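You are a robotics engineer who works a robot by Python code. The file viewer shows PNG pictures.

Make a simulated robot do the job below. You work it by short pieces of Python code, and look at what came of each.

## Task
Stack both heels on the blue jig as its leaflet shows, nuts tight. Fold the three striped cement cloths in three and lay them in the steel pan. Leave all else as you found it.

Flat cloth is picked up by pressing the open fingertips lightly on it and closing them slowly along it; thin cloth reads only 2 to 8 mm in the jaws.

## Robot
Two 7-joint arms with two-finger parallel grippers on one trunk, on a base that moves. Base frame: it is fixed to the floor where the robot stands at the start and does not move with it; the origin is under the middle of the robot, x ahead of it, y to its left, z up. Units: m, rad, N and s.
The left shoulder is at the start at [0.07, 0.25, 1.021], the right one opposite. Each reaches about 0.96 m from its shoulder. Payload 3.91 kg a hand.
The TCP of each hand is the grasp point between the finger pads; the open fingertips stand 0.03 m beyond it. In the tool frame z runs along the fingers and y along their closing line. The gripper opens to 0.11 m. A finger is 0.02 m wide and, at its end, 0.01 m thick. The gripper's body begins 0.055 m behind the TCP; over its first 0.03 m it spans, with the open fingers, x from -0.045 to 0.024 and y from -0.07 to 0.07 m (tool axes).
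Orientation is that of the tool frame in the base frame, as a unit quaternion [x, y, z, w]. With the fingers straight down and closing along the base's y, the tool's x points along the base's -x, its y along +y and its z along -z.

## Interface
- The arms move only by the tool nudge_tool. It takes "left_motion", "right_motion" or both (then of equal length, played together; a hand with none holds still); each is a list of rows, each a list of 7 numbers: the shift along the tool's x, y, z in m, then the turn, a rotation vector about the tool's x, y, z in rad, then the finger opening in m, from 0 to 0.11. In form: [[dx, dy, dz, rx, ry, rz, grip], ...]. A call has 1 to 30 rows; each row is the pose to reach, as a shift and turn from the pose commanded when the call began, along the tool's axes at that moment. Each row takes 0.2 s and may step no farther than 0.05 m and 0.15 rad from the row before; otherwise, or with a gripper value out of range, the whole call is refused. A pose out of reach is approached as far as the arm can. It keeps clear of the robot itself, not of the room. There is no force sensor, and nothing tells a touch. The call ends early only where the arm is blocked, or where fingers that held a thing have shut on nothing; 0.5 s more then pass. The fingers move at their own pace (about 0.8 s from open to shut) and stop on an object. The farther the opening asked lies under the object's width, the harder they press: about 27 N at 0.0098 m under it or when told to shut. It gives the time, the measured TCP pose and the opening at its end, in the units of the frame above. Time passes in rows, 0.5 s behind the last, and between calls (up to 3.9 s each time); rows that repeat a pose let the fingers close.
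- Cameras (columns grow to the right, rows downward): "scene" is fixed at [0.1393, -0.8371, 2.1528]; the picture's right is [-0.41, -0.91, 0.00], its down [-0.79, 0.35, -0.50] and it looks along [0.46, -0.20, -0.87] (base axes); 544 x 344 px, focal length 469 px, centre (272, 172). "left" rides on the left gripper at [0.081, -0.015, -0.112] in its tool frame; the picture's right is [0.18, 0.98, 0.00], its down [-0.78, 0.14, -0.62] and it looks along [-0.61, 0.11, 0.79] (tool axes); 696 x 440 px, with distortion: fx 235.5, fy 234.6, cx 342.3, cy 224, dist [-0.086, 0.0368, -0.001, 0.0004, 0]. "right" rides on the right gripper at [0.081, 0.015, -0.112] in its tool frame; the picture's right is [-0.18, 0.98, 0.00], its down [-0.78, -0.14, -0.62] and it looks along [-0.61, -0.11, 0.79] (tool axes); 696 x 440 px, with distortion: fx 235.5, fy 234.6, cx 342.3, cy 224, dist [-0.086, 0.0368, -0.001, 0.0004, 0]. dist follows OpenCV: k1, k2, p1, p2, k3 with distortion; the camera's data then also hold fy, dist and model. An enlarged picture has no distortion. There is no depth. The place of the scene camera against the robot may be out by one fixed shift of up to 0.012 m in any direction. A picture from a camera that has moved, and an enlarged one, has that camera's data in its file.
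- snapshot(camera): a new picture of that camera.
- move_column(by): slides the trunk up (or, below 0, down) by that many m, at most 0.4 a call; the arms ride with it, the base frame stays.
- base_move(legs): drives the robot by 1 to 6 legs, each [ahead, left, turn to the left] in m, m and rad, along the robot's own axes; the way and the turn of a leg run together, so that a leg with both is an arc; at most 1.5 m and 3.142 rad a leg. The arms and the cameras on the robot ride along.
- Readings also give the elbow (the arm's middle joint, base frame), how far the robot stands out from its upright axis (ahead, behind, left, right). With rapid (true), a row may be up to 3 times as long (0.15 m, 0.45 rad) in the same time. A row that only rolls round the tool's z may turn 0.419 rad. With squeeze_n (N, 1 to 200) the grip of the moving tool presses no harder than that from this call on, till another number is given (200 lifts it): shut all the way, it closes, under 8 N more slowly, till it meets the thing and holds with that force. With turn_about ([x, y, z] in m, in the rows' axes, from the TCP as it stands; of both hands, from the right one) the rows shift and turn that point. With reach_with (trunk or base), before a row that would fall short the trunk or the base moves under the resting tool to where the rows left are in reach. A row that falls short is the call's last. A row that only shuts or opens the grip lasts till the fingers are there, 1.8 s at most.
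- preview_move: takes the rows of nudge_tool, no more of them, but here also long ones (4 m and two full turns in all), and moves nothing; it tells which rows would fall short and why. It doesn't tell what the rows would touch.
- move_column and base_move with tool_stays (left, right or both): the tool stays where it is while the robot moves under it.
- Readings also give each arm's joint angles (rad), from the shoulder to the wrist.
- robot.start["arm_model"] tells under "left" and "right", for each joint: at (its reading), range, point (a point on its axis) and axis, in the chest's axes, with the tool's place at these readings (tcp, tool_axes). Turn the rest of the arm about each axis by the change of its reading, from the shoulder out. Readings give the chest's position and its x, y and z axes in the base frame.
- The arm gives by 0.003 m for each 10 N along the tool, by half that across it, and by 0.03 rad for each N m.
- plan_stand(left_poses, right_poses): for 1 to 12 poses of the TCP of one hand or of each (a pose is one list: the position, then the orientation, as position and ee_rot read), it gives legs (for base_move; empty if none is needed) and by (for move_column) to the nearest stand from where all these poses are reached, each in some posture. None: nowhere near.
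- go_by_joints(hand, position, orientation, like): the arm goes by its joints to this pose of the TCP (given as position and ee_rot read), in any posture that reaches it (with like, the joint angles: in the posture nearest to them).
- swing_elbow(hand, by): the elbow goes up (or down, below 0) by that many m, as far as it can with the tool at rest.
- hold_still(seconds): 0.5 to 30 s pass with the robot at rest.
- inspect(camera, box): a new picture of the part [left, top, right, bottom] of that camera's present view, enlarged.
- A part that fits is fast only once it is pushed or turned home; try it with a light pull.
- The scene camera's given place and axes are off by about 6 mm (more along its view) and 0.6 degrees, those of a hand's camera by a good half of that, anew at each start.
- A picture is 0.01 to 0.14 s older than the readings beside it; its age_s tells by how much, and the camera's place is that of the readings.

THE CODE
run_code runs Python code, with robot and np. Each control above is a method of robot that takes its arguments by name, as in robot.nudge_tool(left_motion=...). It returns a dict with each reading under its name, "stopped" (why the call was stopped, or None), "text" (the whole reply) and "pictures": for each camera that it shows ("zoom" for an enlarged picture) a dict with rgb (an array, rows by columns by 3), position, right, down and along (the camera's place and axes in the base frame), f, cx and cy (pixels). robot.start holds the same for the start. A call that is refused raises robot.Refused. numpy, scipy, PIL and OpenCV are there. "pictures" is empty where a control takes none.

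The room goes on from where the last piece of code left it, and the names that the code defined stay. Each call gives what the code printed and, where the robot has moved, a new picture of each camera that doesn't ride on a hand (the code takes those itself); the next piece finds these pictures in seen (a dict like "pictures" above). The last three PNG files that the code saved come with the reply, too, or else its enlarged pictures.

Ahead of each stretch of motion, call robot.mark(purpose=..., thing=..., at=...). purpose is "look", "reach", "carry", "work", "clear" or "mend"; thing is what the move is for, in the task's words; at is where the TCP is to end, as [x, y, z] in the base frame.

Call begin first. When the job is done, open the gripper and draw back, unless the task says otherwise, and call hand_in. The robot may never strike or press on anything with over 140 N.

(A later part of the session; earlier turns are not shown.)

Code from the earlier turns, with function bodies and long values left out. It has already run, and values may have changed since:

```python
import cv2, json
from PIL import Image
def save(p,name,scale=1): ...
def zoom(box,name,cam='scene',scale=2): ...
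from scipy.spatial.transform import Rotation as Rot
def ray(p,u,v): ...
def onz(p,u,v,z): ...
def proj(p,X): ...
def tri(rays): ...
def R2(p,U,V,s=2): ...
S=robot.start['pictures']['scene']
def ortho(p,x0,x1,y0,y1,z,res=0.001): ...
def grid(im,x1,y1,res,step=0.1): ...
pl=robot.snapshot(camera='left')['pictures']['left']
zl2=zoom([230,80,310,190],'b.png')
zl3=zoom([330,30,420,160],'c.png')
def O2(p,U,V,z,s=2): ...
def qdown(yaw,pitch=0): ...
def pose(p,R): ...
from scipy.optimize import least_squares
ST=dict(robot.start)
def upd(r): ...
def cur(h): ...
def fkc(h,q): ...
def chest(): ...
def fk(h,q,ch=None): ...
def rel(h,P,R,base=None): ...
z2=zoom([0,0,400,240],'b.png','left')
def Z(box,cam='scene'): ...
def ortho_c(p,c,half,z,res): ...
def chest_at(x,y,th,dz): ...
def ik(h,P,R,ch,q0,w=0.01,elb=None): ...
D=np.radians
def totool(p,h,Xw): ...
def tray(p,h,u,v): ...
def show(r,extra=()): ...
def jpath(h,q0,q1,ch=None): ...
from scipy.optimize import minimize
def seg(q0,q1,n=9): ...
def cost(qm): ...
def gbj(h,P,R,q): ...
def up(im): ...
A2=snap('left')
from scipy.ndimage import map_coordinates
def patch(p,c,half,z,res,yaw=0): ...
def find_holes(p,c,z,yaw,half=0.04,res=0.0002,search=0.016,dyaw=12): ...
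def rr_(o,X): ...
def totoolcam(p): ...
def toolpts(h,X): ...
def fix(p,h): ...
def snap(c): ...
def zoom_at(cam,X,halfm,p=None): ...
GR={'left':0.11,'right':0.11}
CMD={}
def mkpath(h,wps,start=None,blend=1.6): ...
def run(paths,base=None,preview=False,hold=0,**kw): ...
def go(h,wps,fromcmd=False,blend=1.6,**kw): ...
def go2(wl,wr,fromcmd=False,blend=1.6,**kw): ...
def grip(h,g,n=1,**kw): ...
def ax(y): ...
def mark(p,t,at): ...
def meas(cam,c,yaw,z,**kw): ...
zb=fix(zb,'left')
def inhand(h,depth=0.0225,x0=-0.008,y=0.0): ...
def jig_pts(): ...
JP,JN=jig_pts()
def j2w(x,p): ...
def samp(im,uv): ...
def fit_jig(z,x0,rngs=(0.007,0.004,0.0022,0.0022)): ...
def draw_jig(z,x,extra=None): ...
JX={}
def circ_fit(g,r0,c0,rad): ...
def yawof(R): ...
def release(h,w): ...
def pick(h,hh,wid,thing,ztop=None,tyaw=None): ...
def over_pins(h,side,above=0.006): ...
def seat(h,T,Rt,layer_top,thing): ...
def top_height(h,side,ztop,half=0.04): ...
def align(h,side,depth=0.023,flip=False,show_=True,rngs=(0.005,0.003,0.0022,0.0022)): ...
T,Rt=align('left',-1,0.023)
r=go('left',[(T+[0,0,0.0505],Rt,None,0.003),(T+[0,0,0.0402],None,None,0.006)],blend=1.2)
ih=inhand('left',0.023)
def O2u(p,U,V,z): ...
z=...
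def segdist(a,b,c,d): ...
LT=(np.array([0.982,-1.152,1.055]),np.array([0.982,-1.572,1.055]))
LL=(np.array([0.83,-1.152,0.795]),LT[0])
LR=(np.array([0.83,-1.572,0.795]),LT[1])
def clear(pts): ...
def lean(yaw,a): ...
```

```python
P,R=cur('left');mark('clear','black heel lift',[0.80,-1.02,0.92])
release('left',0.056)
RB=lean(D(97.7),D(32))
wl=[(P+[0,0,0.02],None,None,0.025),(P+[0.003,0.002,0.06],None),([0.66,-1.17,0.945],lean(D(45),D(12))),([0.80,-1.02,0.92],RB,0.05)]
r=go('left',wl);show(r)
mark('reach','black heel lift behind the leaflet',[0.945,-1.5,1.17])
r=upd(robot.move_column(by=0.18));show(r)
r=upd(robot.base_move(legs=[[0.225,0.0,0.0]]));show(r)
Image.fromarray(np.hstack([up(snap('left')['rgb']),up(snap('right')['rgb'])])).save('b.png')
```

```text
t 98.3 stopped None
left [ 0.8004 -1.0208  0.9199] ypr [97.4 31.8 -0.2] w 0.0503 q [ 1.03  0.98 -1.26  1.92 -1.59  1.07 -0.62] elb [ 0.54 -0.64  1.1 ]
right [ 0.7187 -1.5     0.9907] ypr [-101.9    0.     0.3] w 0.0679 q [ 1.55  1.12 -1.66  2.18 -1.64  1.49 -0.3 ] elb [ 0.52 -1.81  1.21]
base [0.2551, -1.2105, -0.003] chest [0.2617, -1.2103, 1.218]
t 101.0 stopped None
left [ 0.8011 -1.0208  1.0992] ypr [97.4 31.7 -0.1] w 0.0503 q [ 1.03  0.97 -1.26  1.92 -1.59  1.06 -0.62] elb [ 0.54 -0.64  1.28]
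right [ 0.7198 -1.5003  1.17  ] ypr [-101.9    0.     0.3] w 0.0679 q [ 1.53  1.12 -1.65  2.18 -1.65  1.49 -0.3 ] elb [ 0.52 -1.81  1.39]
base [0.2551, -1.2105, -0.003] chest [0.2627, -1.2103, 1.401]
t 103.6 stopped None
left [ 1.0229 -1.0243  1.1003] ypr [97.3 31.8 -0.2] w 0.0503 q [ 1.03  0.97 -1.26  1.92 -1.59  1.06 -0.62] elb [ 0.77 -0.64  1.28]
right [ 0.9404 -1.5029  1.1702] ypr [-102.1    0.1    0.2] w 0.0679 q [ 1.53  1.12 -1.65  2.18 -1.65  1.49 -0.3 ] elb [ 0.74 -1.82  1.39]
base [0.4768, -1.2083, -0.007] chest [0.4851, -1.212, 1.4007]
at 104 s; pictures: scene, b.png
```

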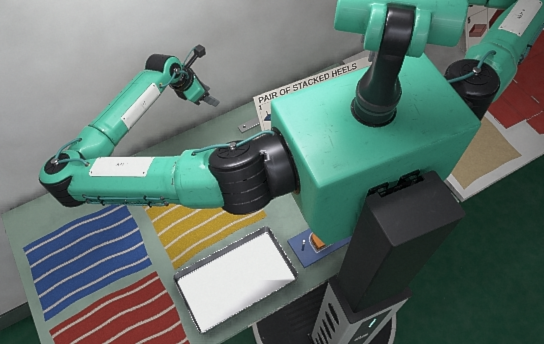

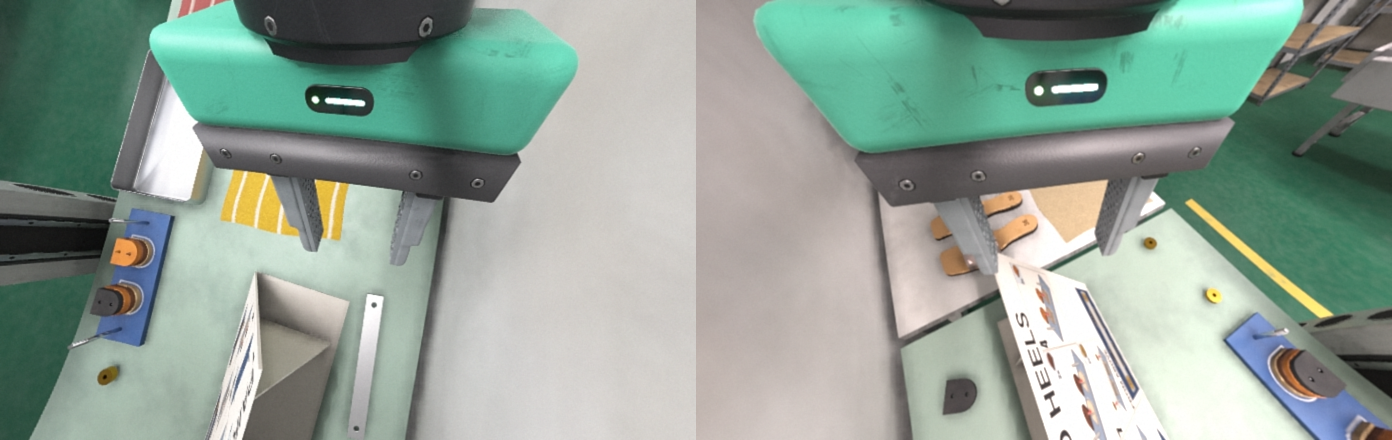

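```python
h8=meas('right',[1.108,-1.485],D(164),0.804)
E1=snap('right');E2=snap('left')
def Ou(p,U,V,z):
    H,W=p['rgb'].shape[:2];return onz(p,W-1-U,H-1-V,z)
def Ru(p,U,V):
    H,W=p['rgb'].shape[:2];return ray(p,W-1-U,H-1-V)
print('top right corner',tri([Ru(E1,998-696,254),R2(zl3,545,128)]))
print('top left corner',tri([Ru(E2,262,372),R2(zl2,441,105)]))
print('table corner',Ou(E1,902-696,346,0.794))
zbar=zoom_at('left',[1.08,-1.255,0.806],0.10)
im,w=patch(zbar,[1.08,-1.255],0.14,0.806,0.0004,D(7.7));print(w(350,350))
Image.fromarray(im[230:470]).save('b.png');Image.fromarray(h8['vis']).save('a.png')
```

```text
right c [ 1.1095 -1.4828  0.804 ] yaw 164.32 L 0.02383 c24 [ 1.1105 -1.4831  0.8005] [0.0029 0.0029]
top right corner (array([ 0.9734, -1.5633,  1.0612]), [np.float64(0.0018967859051908995), np.float64(0.001896785905190631)])
top left corner (array([ 0.9803, -1.1553,  1.055 ]), [np.float64(0.003822390180325665), np.float64(0.003822390180325926)])
table corner [ 1.2003 -1.5972  0.794 ]
[ 1.08  -1.255  0.806]
at 104 s; pictures: b.png, a.png
```

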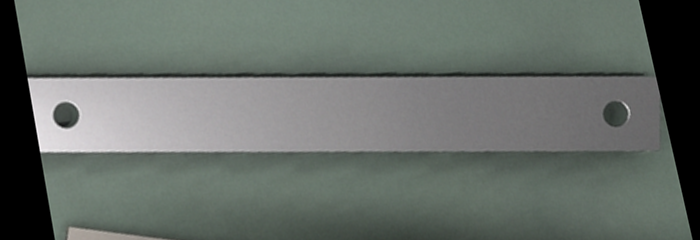

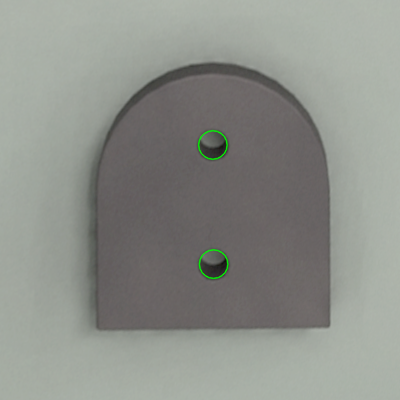

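```python
bc=w(344,341);print(bc)
RB=lean(D(97.7),D(32));tz=RB.apply([0,0,1])
BG=np.array([bc[0],bc[1],0.7985+0.002+0.0307])-np.r_[tz[:2],0]*0.022;print(BG)
wl=[([1.055,-1.08,1.03],RB),(BG-tz*0.085,None,0.05,0.035)]
c=h8['c'];RK=qdown(h8['yaw']+D(90))
wr=[([c[0]-0.01,c[1],1.15],RK),([c[0],c[1],1.08],None),([c[0],c[1],0.925],None,0.07,0.035)]
print(go2(wl,wr,preview=True))
mark('reach','black heel lift and clamp bar',[c[0],c[1],0.925])
r=go2(wl,wr);show(r)
for h in('left','right'): print(h,clear(fk(h,ST[h+'_joint angles'])[2]))
Image.fromarray(np.hstack([up(snap('left')['rgb']),up(snap('right')['rgb'])])).save('b.png')
```

```text
[ 1.0819 -1.2511  0.806 ]
[ 1.0803 -1.2396  0.8312]
every row is in reach
t 106.4 stopped None
left [ 1.0742 -1.1948  0.9031] ypr [97.9 32.   0.2] w 0.0503 q [ 0.88  0.44 -1.4   1.38 -1.84  0.84 -0.62] elb [ 0.84 -0.81  1.17]
right [ 1.1099 -1.483   0.9251] ypr [-105.5    0.4    0. ] w 0.0679 q [ 1.2   0.67 -1.74  1.36 -1.79  1.12 -0.55] elb [ 0.85 -1.7   1.28]
base [0.4766, -1.2082, -0.007] chest [0.4861, -1.2125, 1.4005]
left 0.0963796956649899
right 0.12065588230029971
at 106 s; pictures: scene, b.png
```

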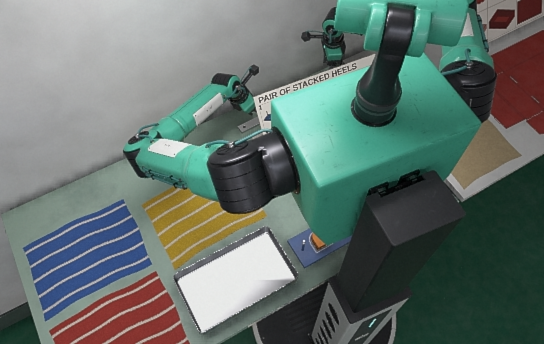

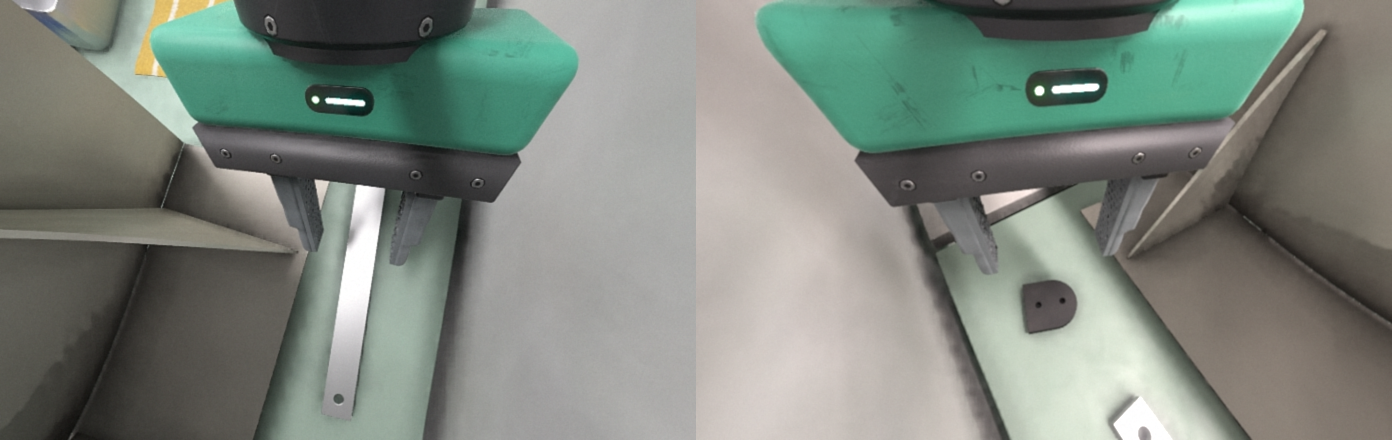

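```python
h8b=meas('right',h8['c'],h8['yaw'],0.804)
print(tri([rr_(h8['o'],h8['c']),rr_(h8b['o'],h8b['c'])]))
def circle_at(p,c,z,rad,half=0.014,res=0.0001,sign=1,search=0.006):
    im,w=patch(p,c,half,z,res,0);g=cv2.GaussianBlur(im.astype(np.float32).mean(2),(0,0),1.5)
    gx,gy=cv2.Sobel(g,-1,1,0),cv2.Sobel(g,-1,0,1);th=np.linspace(0,2*np.pi,90,endpoint=False);cs,sn=np.cos(th),np.sin(th)
    def sc(x):
        co=[x[0]+x[2]*cs,x[1]+x[2]*sn];d=map_coordinates(gy,co,order=1)*cs+map_coordinates(gx,co,order=1)*sn
        return -np.mean(np.sqrt(np.abs(d)+1e-3)) if sign==0 else -np.mean(np.sqrt(np.maximum(sign*d,0)+1e-3))
    n=len(g)//2;m=int(search/res);r0=rad/res
    best=min((sc([i,j,r0]),i,j) for i in range(n-m,n+m+1,3) for j in range(n-m,n+m+1,3))
    x0=np.array([best[1],best[2],r0]);s=minimize(sc,x0,method='Nelder-Mead',options=dict(xatol=.03,fatol=1e-5,initial_simplex=x0+np.vstack([np.zeros(3),2*np.eye(3)])))
    x=s.x;cv2.circle(im,(int(x[1]*8),int(x[0]*8)),int(x[2]*8),(0,255,0),1,cv2.LINE_AA,3)
    return w(x[0],x[1]),x[2]*res,im
im,w=patch(zbar,[1.08,-1.255],0.14,0.806,0.0004,D(7.7));hR0=w(344,616);hL0=w(345,66)
a,ra,va=circle_at(zbar,hR0,0.806,0.0052);aL,raL,vaL=circle_at(zbar,hL0,0.806,0.0052);print(a,ra,aL,raL,np.linalg.norm(a-aL))
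z2_=zoom_at('left',hR0,0.025);b,rb,vb=circle_at(z2_,hR0,0.806,0.0052);print(b,rb)
print(tri([rr_(zbar['position'],a),rr_(z2_['position'],b)]))
z3_=zoom_at('left',[1.085,-1.28,0.806],0.10);im,w3=patch(z3_,bc,0.14,0.806,0.0002,D(7.7))
Image.fromarray(im[550:850]).save('b.png');Image.fromarray(np.hstack([h8b['vis'][60:340],va,vaL,vb])).save('a.png')
mark('reach','black heel lift',cur('right')[0])
r=upd(robot.swing_elbow(hand='right',by=0.05));show(r)
```

```text
right c [ 1.1105 -1.4776  0.804 ] yaw 164.65 L 0.02379 c24 [ 1.1102 -1.4781  0.802 ] [0.0029 0.0029]
(array([ 1.1104, -1.4814,  0.7979]), [np.float64(0.0022018509229131387), np.float64(0.002201850922913465)])
[ 1.0968 -1.3597  0.806 ] 0.005036937926955349 [ 1.0669 -1.142   0.806 ] 0.005181704815353128 0.2197770827383603
[ 1.0985 -1.3629  0.806 ] 0.005221303596063018
(array([ 1.0997, -1.3784,  0.7818]), [np.float64(0.0005876396121157781), np.float64(0.0005876396121155112)])
t 107.4 stopped None
left [ 1.0742 -1.195   0.9031] ypr [97.9 32.   0.2] w 0.0503 q [ 0.88  0.44 -1.4   1.38 -1.84  0.84 -0.62] elb [ 0.84 -0.81  1.17]
right [ 1.1098 -1.4837  0.9249] ypr [-105.5    0.3   -0. ] w 0.0679 q [ 1.39  0.62 -2.06  1.36 -1.6   0.95 -0.52] elb [ 0.88 -1.68  1.33]
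base [0.4766, -1.2082, -0.007] chest [0.4862, -1.2125, 1.4007]
at 107 s; pictures: scene, b.png, a.png
```

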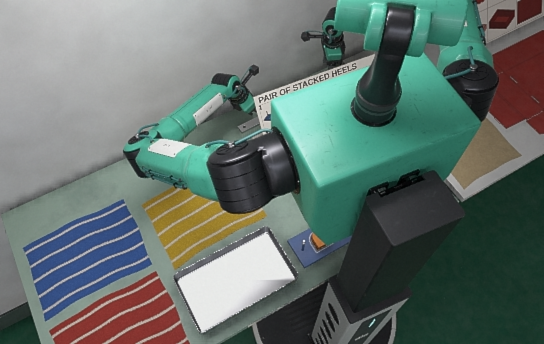

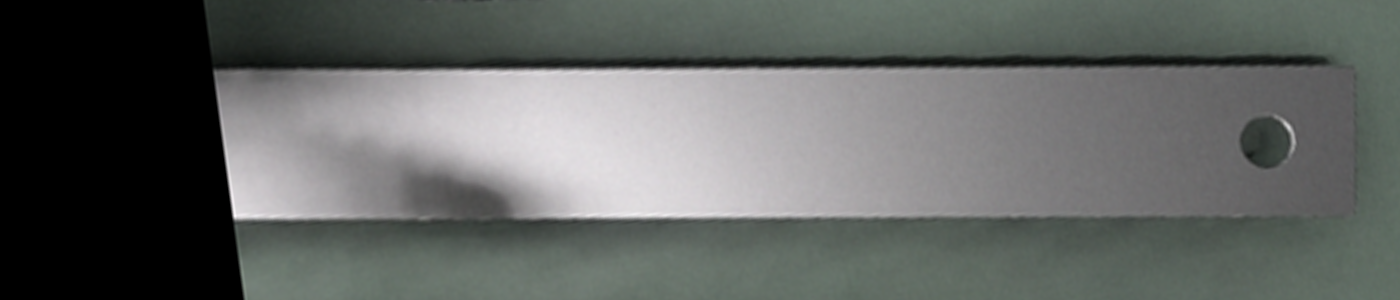

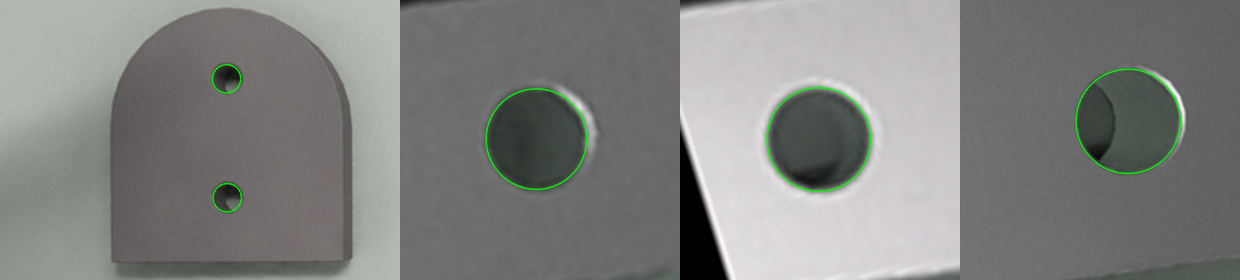

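```python
h8b=meas('right',h8b['c'],h8b['yaw'],0.803)
yb=ax(D(97.75));bcen=np.array([1.0985,-1.3634,0])+0.11*yb
BG=bcen+0.0098*yb;BG[2]=0.8282;RB=lean(D(97.75),D(32));tz=RB.apply([0,0,1])
G=(h8b['c']+h8b['c24'])/2+0.0007*ax(h8b['yaw']);G[2]=0.8026+0.0228;RK=qdown(h8b['yaw']+D(90))
wl=[(BG-tz*0.025,RB,0.046,0.025),(BG,None,0.044,0.012)]
wr=[(G+[0,0,0.025],RK,0.066,0.03),(G,None,0.064,0.012)]
print(go2(wl,wr,preview=True))
mark('reach','black heel lift and clamp bar',G)
r=go2(wl,wr);show(r);print(BG,G)
for h in('left','right'): print(h,clear(fk(h,ST[h+'_joint angles'])[2]))
if not r.get('bad'):
    r=upd(robot.nudge_tool(left_motion=[[0,0,0,0,0,0,0.012]],right_motion=[[0,0,0,0,0,0,0.037]]));GR['left']=0.012;GR['right']=0.037;show(r)
Image.fromarray(np.hstack([up(snap('left')['rgb']),up(snap('right')['rgb'])])).save('b.png')
ir=inhand('right',0.0228,0.0,D(-90))
zz=zoom_at('left',cur('left')[0]+tz*0.03,0.035)
Image.fromarray(np.hstack([up(zz['rgb'])[:400],ir['vis']])).save('a.png')
```

```text
right c [ 1.1094 -1.4795  0.803 ] yaw 164.71 L 0.02391 c24 [ 1.1092 -1.4797  0.8021] [0.0029 0.0029]
every row is in reach
t 109.7 stopped None
left [ 1.0823 -1.2413  0.8327] ypr [97.8 32.1  0.2] w 0.0441 q [ 0.82  0.26 -1.41  1.09 -1.81  0.76 -0.76] elb [ 0.84 -0.88  1.14]
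right [ 1.1089 -1.4799  0.8258] ypr [-105.4   -0.2    0. ] w 0.0647 q [ 1.2   0.5  -2.05  1.1  -1.6   0.85 -0.61] elb [ 0.88 -1.64  1.26]
base [0.4766, -1.2082, -0.007] chest [0.4839, -1.2114, 1.4009]
[ 1.0823 -1.2447  0.8282] [ 1.1086 -1.4794  0.8254]
left 0.08041294581259005
right 0.06661766411979923
t 110.9 stopped None
left [ 1.0841 -1.2431  0.8327] ypr [97.8 32.1  0.2] w 0.0296 q [ 0.82  0.25 -1.41  1.09 -1.81  0.76 -0.77] elb [ 0.84 -0.88  1.14]
right [ 1.1091 -1.4799  0.8256] ypr [-105.4   -0.2    0. ] w 0.0488 q [ 1.2   0.5  -2.05  1.1  -1.6   0.85 -0.61] elb [ 0.88 -1.64  1.26]
base [0.4766, -1.2083, -0.007] chest [0.4845, -1.2119, 1.4008]
right c [ 1.1099 -1.4771  0.8028] yaw 164.65 L 0.02309 c24 [ 1.1086 -1.4797  0.7976] [0.0029 0.0029]
in tool [ 0.0001 -0.0005  0.028 ] -89.92
at 111 s; pictures: scene, b.png, a.png
```

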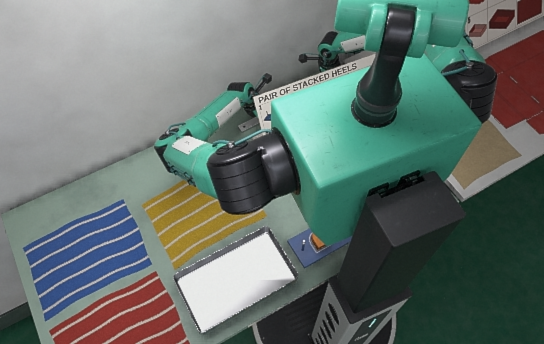

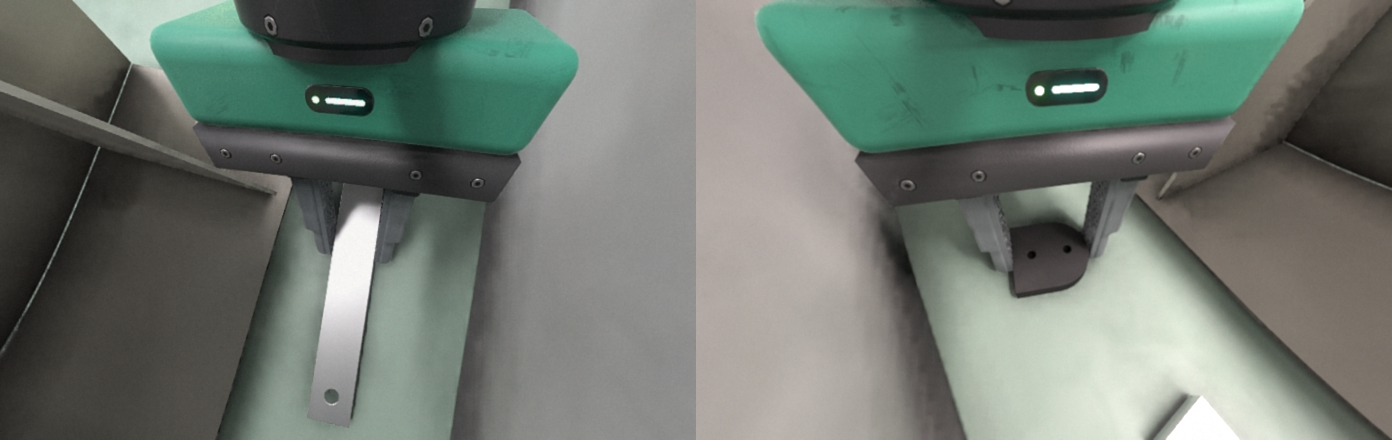

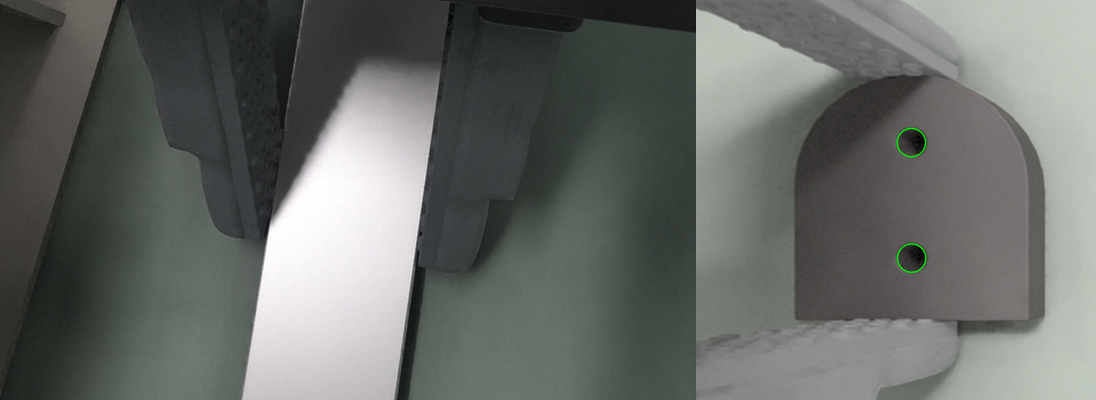

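```python
def bar_edges(h,cen,yaw,ztop,rng=(-0.125,-0.02)):
    z=zoom_at(h,[*(cen[:2]+ax(yaw+np.pi/2)[:2]*np.mean(rng)),ztop],0.06)
    u=ax(yaw);v=ax(yaw+np.pi/2);ts=np.arange(-0.022,0.022,0.0001);out=[]
    ss=np.linspace(rng[0]+0.025,rng[1],14)
    for s in ss:
        X=np.array([cen[0],cen[1],ztop])+s*v+ts[:,None]*u
        g=sum(samp(z['rgb'],proj(z,X+k*0.0005*v)).mean(1) for k in range(-3,4))/7
        d=np.gradient(cv2.GaussianBlur(g[:,None],(0,0),1.5)[:,0]);n=len(ts)//2
        out.append((ts[5+d[5:n-80].argmax()],ts[n+80+d[n+80:-5].argmin()]))
    return ss,np.array(out),z
ss,e,z=bar_edges('left',bcen,D(7.75),0.806);print(np.c_[ss,e,e[:,1]-e[:,0]]*1000)
zz=zoom_at('left',[1.0985,-1.363,0.806],0.025);b2,rb,vb=circle_at(zz,[1.0985,-1.363],0.806,0.0052);print(b2,rb,zz['position'])
print(tri([rr_(zz['position'],b2),rr_(z2_['position'],b)]))
im,w3=patch(z,bcen,0.14,0.806,0.0002,D(7.75));Image.fromarray(im[550:850]).save('b.png');Image.fromarray(vb).save('a.png')
```

```text
[[-100.      -13.2      17.3      30.5   ]
 [ -93.8462  -13.1      17.3      30.4   ]
 [ -87.6923  -13.1      17.3      30.4   ]
 [ -81.5385  -13.2      17.2      30.4   ]
 [ -75.3846  -13.1      17.2      30.3   ]
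 [ -69.2308  -13.1      17.1      30.2   ]
 [ -63.0769  -13.1      17.1      30.2   ]
 [ -56.9231  -13.1      17.       30.1   ]
 [ -50.7692  -13.       16.9      29.9   ]
 [ -44.6154  -13.1      16.9      30.    ]
 [ -38.4615  -13.       16.8      29.8   ]
 [ -32.3077  -13.1      16.8      29.9   ]
 [ -26.1538  -13.1      16.8      29.9   ]
 [ -20.      -13.1      16.8      29.9   ]]
[ 1.1005 -1.3648  0.806 ] 0.005297822492451555 [ 1.1008 -1.2513  0.976 ]
(array([ 1.1003, -1.3991,  0.7531]), [np.float64(0.0008804059289461505), np.float64(0.0008804059289464916)])
at 111 s; pictures: b.png, a.png
```

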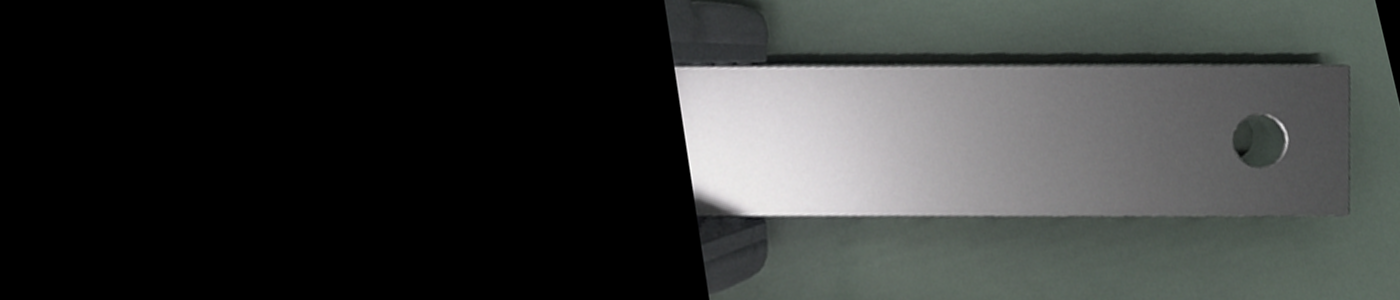

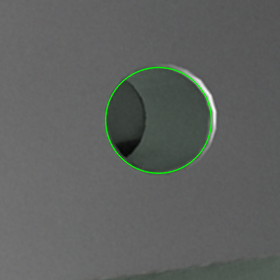

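```python
Pl,Rl=cur('left');Pr,Rr=cur('right')
def uvhole(): 
    P,R=cur('left');X=P+R.apply(HT);zz=zoom_at('left',X,0.025);b,rb,vb=circle_at(zz,X,X[2],0.0053);return R.inv().apply(b-P),rb,vb
HT=Rl.inv().apply(b2-Pl);print(HT)
mark('carry','black heel lift and clamp bar',[Pr[0],Pr[1],1.12])
r=run({'left':mkpath('left',[(Pl+[0,0,0.035],Rl,None,0.015)]),'right':mkpath('right',[(Pr+[0,0,0.035],Rr,None,0.015)])},base={'left':CMD['left'],'right':cur('right')});show(r)
t,rb,vb=uvhole();print(t,rb)
Image.fromarray(np.hstack([up(snap('left')['rgb']),up(snap('right')['rgb'])])).save('b.png')
```

```text
[ 0.0899 -0.      0.0878]
t 112.8 stopped None
left [ 1.0843 -1.2422  0.8667] ypr [97.8 32.   0.1] w 0.0296 q [ 0.86  0.3  -1.41  1.2  -1.84  0.8  -0.68] elb [ 0.85 -0.87  1.15]
right [ 1.1097 -1.4796  0.8601] ypr [-105.4   -0.2    0. ] w 0.0488 q [ 1.26  0.54 -2.05  1.21 -1.62  0.89 -0.56] elb [ 0.88 -1.66  1.29]
base [0.4766, -1.2082, -0.007] chest [0.4864, -1.2127, 1.401]
[0.0902 0.0001 0.088 ] 0.00526636099943803
at 113 s; pictures: scene, b.png
```

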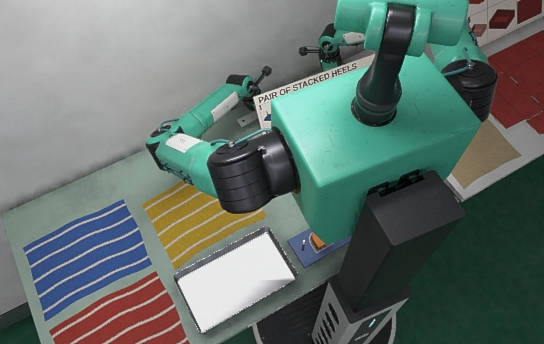

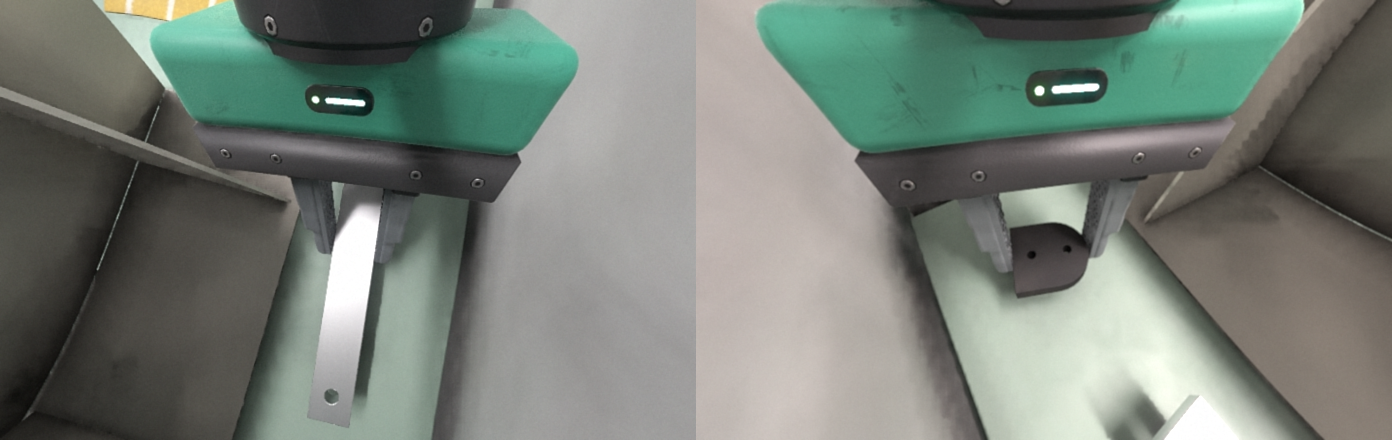

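```python
Pl,Rl=cur('left');Pr,Rr=cur('right')
wl=[([1.072,-1.16,1.02],None,None,0.035),([1.06,-1.10,1.135],None,None,0.035),([0.93,-0.99,1.125],None,None,0.035)]
wr=[([1.105,-1.48,1.08],None),([1.10,-1.48,1.135],qdown(D(-95))),([0.90,-1.40,1.13],qdown(D(-25)))]
print(go2(wl,wr,preview=True))
mark('carry','black heel lift and clamp bar',[0.68,-1.40,1.13])
r=go2(wl,wr);show(r)
if not r.get('bad'):
    r=upd(robot.base_move(legs=[[-0.22,0.0,0.0]]));show(r)
t,rb,vb=uvhole();print(t,rb)
Image.fromarray(np.hstack([up(snap('left')['rgb']),up(snap('right')['rgb'])])).save('b.png')
```

```text
every row is in reach
t 117.0 stopped None
left [ 0.9308 -0.9886  1.1254] ypr [97.8 31.9  0.2] w 0.0296 q [ 0.98  1.21 -1.24  2.2  -1.59  1.02 -0.55] elb [ 0.69 -0.6   1.32]
right [ 0.8997 -1.3983  1.1301] ypr [-25.   -0.1  -0.1] w 0.0488 q [ 1.75  0.81 -2.04  2.27 -1.7   1.24 -1.26] elb [ 0.83 -1.74  1.45]
base [0.4766, -1.2082, -0.007] chest [0.4846, -1.2111, 1.4017]
t 119.2 stopped None
left [ 0.7064 -0.9869  1.1259] ypr [97.7 32.1 -0.1] w 0.0296 q [ 0.97  1.21 -1.24  2.2  -1.59  1.01 -0.55] elb [ 0.47 -0.59  1.32]
right [ 0.6758 -1.3963  1.131 ] ypr [-24.8  -0.2  -0.1] w 0.0488 q [ 1.75  0.81 -2.04  2.27 -1.7   1.24 -1.26] elb [ 0.61 -1.74  1.45]
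base [0.2605, -1.2077, -0.006] chest [0.2606, -1.2093, 1.4017]
[0.0899 0.0001 0.0879] 0.005379389842684066
at 119 s; pictures: scene, b.png
```

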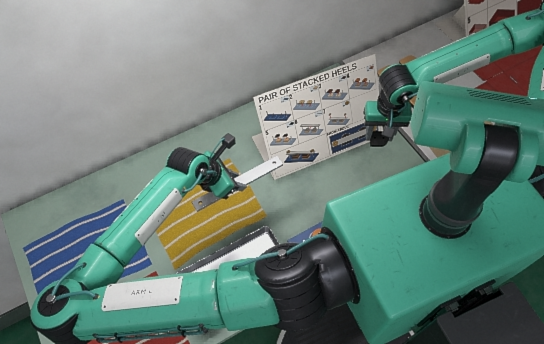

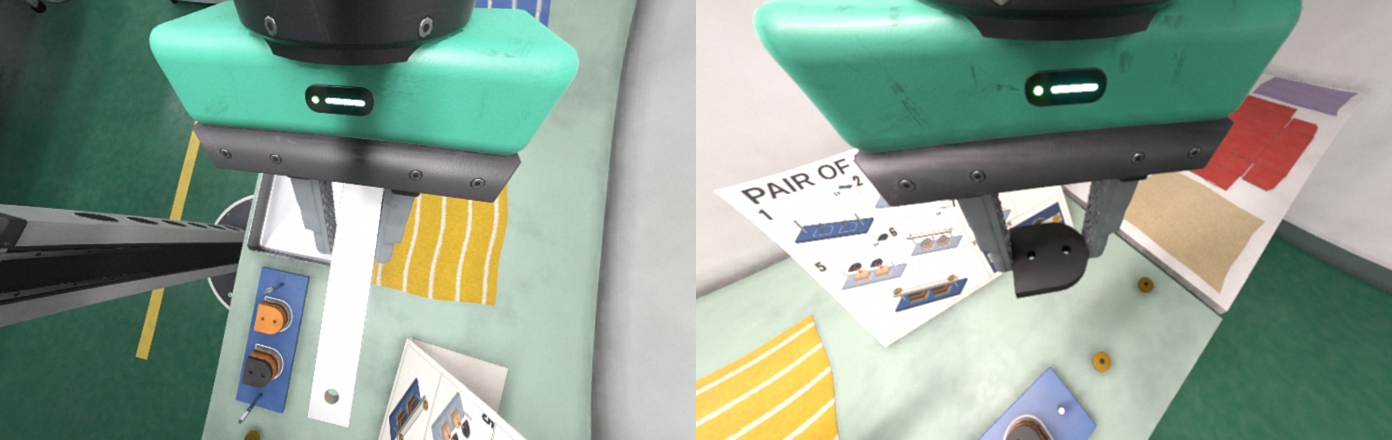

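```python
x=JX['right'];T=j2w(x,[0.0007,0.048])[0];T[2]+=0.037+0.033+0.014;Rt=qdown(x[3]+D(90))
q,e,pts,m=ik('right',T,Rt,chest(),np.array([1.2,0.3,-2.0,2.0,-2.0,1.2,-2.8]));print(q,e,pts[3])
wr=[([0.62,-1.28,1.02],qdown(D(45))),([T[0],T[1],0.94],Rt),(T,None,None,0.02)]
pv=go('right',wr,preview=True);print(pv)
if 'every row' in pv:
    mark('carry','black heel lift',T-[0,0,0.021])
    r=go('right',wr);show(r)
    p=snap('right');ih=inhand('right',0.0228,0.0,D(-90));zj=zoom_at('right',x[:3]+[0,0.0,0],0.10)
    xx=fit_jig(zj,x)
    Image.fromarray(np.hstack([draw_jig(zj,xx)[:400],ih['vis']])).save('a.png');Image.fromarray(up(p['rgb'])).save('b.png')
```

```text
[ 1.1538  0.1732 -2.1072  1.8979 -2.2004  1.1879 -2.872 ] 7.614522986346365e-07 [ 0.6841 -1.5129  1.2332]
every row is in reach
t 123.6 stopped None
left [ 0.7084 -0.9862  1.1252] ypr [97.8 32.1  0. ] w 0.0296 q [ 0.97  1.21 -1.24  2.2  -1.59  1.01 -0.55] elb [ 0.47 -0.59  1.32]
right [ 0.5726 -1.1923  0.894 ] ypr [96.9 -0.2 -0. ] w 0.0488 q [ 1.37  0.01 -2.34  1.91 -2.11  0.95 -2.68] elb [ 0.72 -1.45  1.31]
base [0.2607, -1.2077, -0.006] chest [0.2632, -1.2078, 1.4014]
right c [ 0.5718 -1.1953  0.8712] yaw 6.67 L 0.02295 c24 [ 0.572  -1.1918  0.8651] [0.0029 0.0029]
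in tool [-0.0005  0.0006  0.0289] -90.23
jig [ 0.5742 -1.2407  0.8115] 6.8 n 20 med 0.011
at 124 s; pictures: scene, a.png, b.png
```

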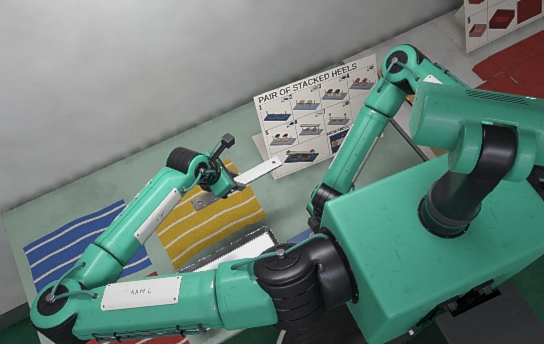

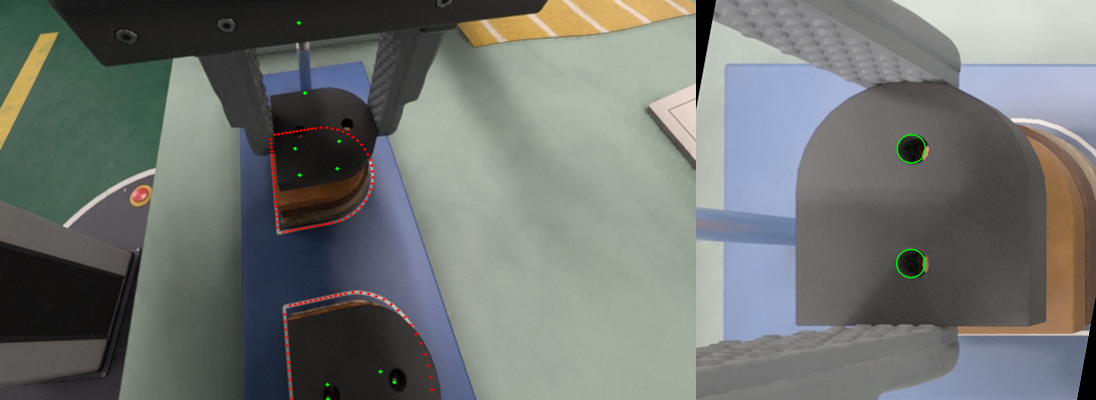

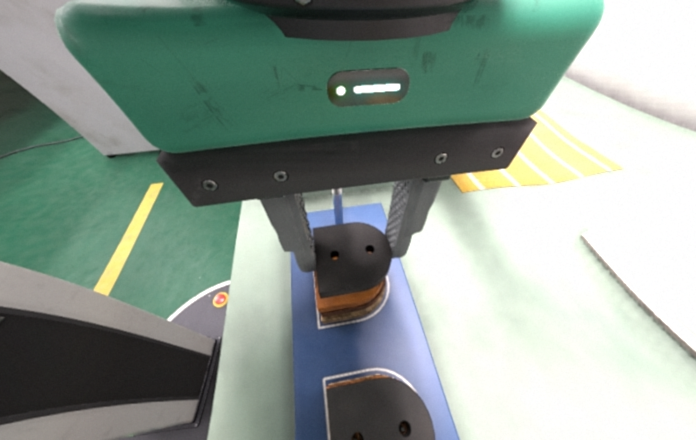

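```python
def fit_jig(z,x0,rngs=(0.005,0.003,0.0016,0.0012),thr=14,blt=3):
    x=np.array(x0,float)
    for rng in rngs:
        ts=np.arange(-rng-0.0016,rng+0.0016,0.0001);obs=[];idx=[]
        W=JP[:,None]+ts[None,:,None]*JN[:,None];C=samp(z['rgb'],proj(z,j2w(x,W.reshape(-1,2)))).reshape(len(JP),len(ts),3)
        for i in range(len(JP)):
            r=C[i].min(1);k=12;s=r[k:-k]-np.maximum(r[:-2*k],r[2*k:]);j=s.argmax()+k
            bl=max(C[i,j-k,2]-C[i,j-k,0],C[i,j+k,2]-C[i,j+k,0])
            if s.max()>thr and bl>blt and C[i,j,2]>0.85*C[i,j,0]:
                w=np.maximum(r[j-k:j+k+1]-(r[j]-0.6*s.max()),0);t=(w*ts[j-k:j+k+1]).sum()/w.sum()
                obs.append(j2w(x,JP[i]+t*JN[i])[0]);idx.append(i)
        obs=np.array(obs);o=np.array(z['position']);idx=np.array(idx)
        def f(y):
            X=o+(obs-o)*((y[2]-o[2])/(obs[:,2]-o[2]))[:,None];c,s=np.cos(y[3]),np.sin(y[3]);d=X[:,:2]-y[:2]
            l=np.stack([c*d[:,0]+s*d[:,1],-s*d[:,0]+c*d[:,1]],1);return ((l-JP[idx])*JN[idx]).sum(1)*1000
        s=least_squares(f,x,loss='cauchy',f_scale=0.3,x_scale=[.001,.001,.001,.01]);x=s.x
    print('jig',x[:3],np.degrees(x[3]).round(2),'n',len(idx),'med',np.median(np.abs(s.fun)).round(3))
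    return x
zj=zoom_at('right',x[:3]+[0,-0.005,0],0.075);xx=fit_jig(zj,xx)
def outl(w): 
    th=np.linspace(-np.pi/2,np.pi/2,30);return np.vstack([[[-0.025,-w/2]],np.c_[0.003+w/2*np.cos(th),w/2*np.sin(th)],[[-0.025,w/2]]])
z5=zoom_at('right',j2w(xx,[[0,0.04,0.02]])[0],0.04);im=(255*(z5['rgb']/255.)**0.6).astype(np.uint8)
for w_,hh_ in((0.05,0.03),(0.053,0.02),(0.056,0.01)):
    o=outl(w_)+[0,0.048];uv=proj(z5,j2w(xx,np.c_[o,np.full(len(o),hh_)]));cv2.polylines(im,[np.round(uv*8).astype(np.int32)],True,(0,255,255),1,cv2.LINE_AA,3)
Image.fromarray(np.hstack([draw_jig(zj,xx)[:440],up(im)[:440]])).save('a.png')
print(j2w(xx,[0,0.048]),ih['c'])
```

```text
jig [ 0.574  -1.2407  0.8121] 6.98 n 66 med 0.055
[[ 0.5682 -1.1931  0.8121]] [ 0.5718 -1.1953  0.8712]
at 124 s; pictures: a.png
```

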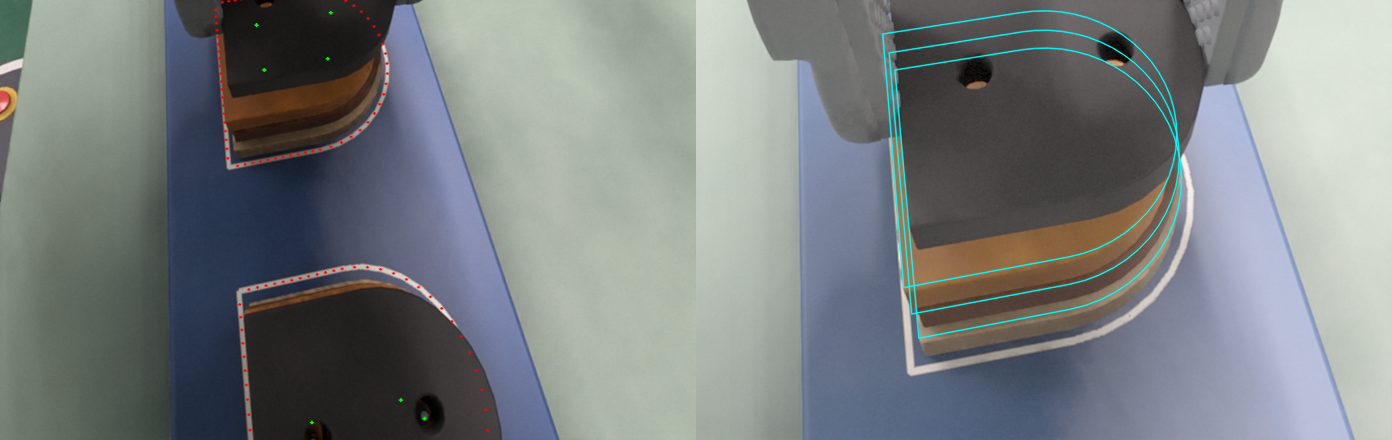

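```python
JX['right']=xx;P,R=cur('right')
T=P+[-0.0036,0.0024,0];T[2]=0.8121+0.0228;Rt=qdown(yawof(R)+D(0.2))
mark('carry','black heel lift',T+[0,0,0.040])
r=go('right',[(T+[0,0,0.0515],Rt,None,0.004),(T+[0,0,0.0398],None,None,0.005)],blend=1.2);show(r);print(T+[0,0,0.0398])
z=zoom_at('right',j2w(xx,[[0,0.035,0.03]])[0],0.04)
ih=inhand('right',0.0228,0.0,D(-90));Image.fromarray(np.hstack([(255*(up(z['rgb'])/255.)**0.6).astype(np.uint8)[:400],ih['vis']])).save('a.png')
```

```text
t 125.1 stopped None
left [ 0.7084 -0.9861  1.1252] ypr [97.8 32.1  0. ] w 0.0296 q [ 0.97  1.21 -1.24  2.2  -1.59  1.01 -0.55] elb [ 0.47 -0.59  1.32]
right [ 0.5686 -1.19    0.8748] ypr [96.9 -0.2  0.1] w 0.0495 q [ 1.33 -0.   -2.36  1.87 -2.13  0.94 -2.68] elb [ 0.71 -1.45  1.29]
base [0.2607, -1.2077, -0.006] chest [0.2631, -1.2076, 1.4014]
[ 0.569  -1.1899  0.8747]
right c [ 0.5677 -1.1934  0.852 ] yaw 6.41 L 0.02346 c24 [ 0.5678 -1.1917  0.8489] [0.0029 0.0029]
in tool [0.0017 0.001  0.0258] -90.48
at 125 s; pictures: scene, a.png
```

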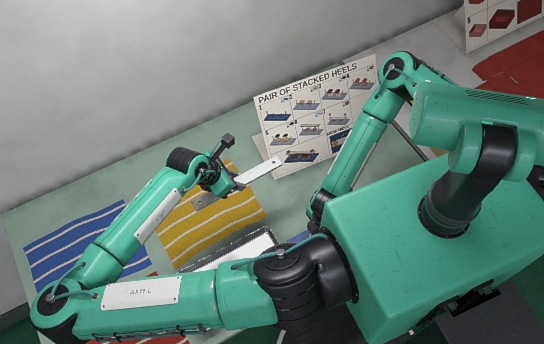

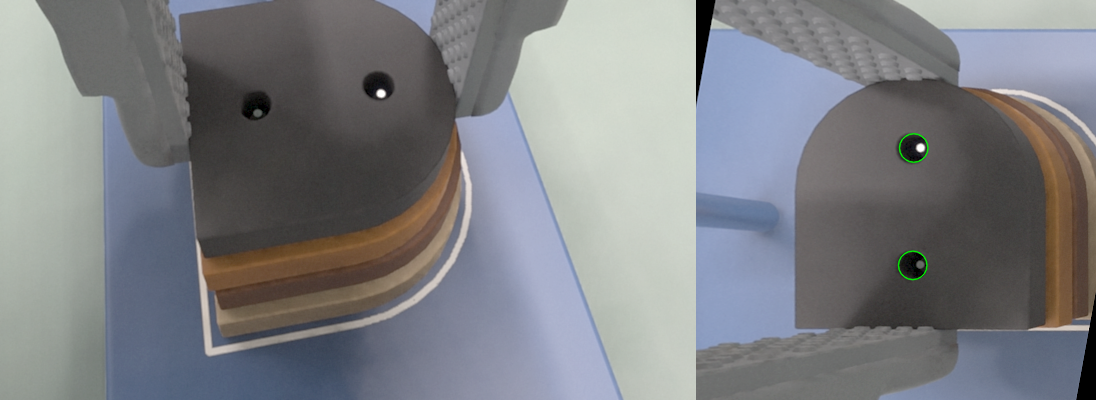

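```python
P,R=cur('right');mark('clear','black heel lift',[0.60,-1.44,0.90])
release('right',0.061)
xl=JX['left'];yb=ax(xl[3]+D(90));TB=np.r_[xl[:2],0]+0.0128*yb;TB[2]=0.935;RB=lean(xl[3]+D(90),D(32))
NUT1=np.array([0.596,-1.440,0.809]);NUT2=np.array([0.640,-1.598,0.809])
wr=[(P+[0,0,0.02],None,None,0.025),(P+[0.0,-0.005,0.06],None),([0.60,-1.42,0.94],qdown(D(30)),0.052),([NUT1[0],NUT1[1],0.885],qdown(D(20)))]
Pl,Rl=cur('left')
wl=[(Pl+[-0.02,-0.02,-0.08],None,None,0.012),([TB[0]+0.01,TB[1]+0.02,0.975],RB,None,0.03),(TB,None,None,0.015)]
print(go2(wl,wr,preview=True))
mark('carry','clamp bar',TB-[0,0,0.045])
r=go2(wl,wr);show(r)
Image.fromarray(np.hstack([up(snap('left')['rgb']),up(snap('right')['rgb'])])).save('b.png')
```

```text
every row is in reach
t 130.7 stopped None
left [ 0.5818 -1.2278  0.9356] ypr [96.2 31.9  0.1] w 0.0296 q [ 0.59  0.58 -1.49  2.09 -2.52  1.01  0.03] elb [ 0.53 -0.76  1.12]
right [ 0.5969 -1.4408  0.884 ] ypr [20.  -0.4  0.1] w 0.0519 q [ 1.19  0.83 -2.2   2.09 -2.37  1.   -1.9 ] elb [ 0.58 -1.74  1.29]
base [0.2607, -1.2077, -0.006] chest [0.2624, -1.2108, 1.4022]
at 131 s; pictures: scene, b.png
```

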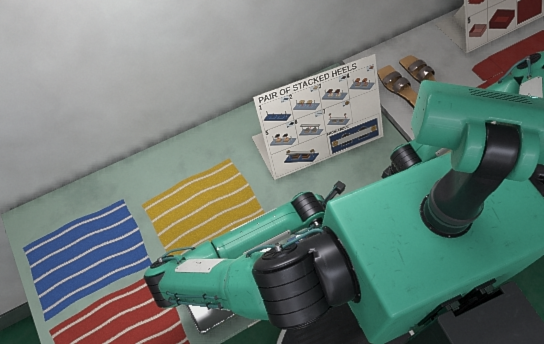

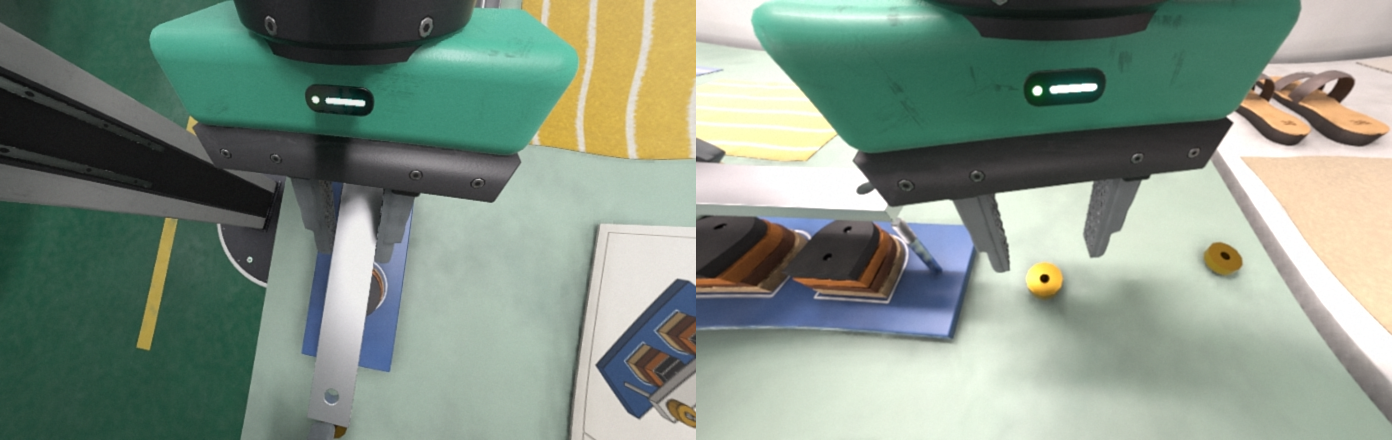

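```python
def Zf(box,h):
    z=Z(box,h);z['tool']=cur(h);return fix(z,h)
def Zu(box,h):  # box in upright coordinates
    return Zf([696-box[2],440-box[3],696-box[0],440-box[1]],h)
za=Zu([270,170,450,440],'left');zb_=Zu([0,150,290,345],'right');zc=Zu([140,165,260,285],'right')
im,w=patch(za,xl[:2],0.15,0.8125,0.00025,xl[3]);Image.fromarray(im[300:900]).save('a.png')
Image.fromarray(cv2.resize(up(zb_['rgb']),None,fx=2,fy=2,interpolation=cv2.INTER_CUBIC)).save('b.png');Image.fromarray(cv2.resize(up(zc['rgb']),None,fx=2,fy=2,interpolation=cv2.INTER_CUBIC)).save('c.png')
```

```text
at 131 s; pictures: a.png, b.png, c.png
```

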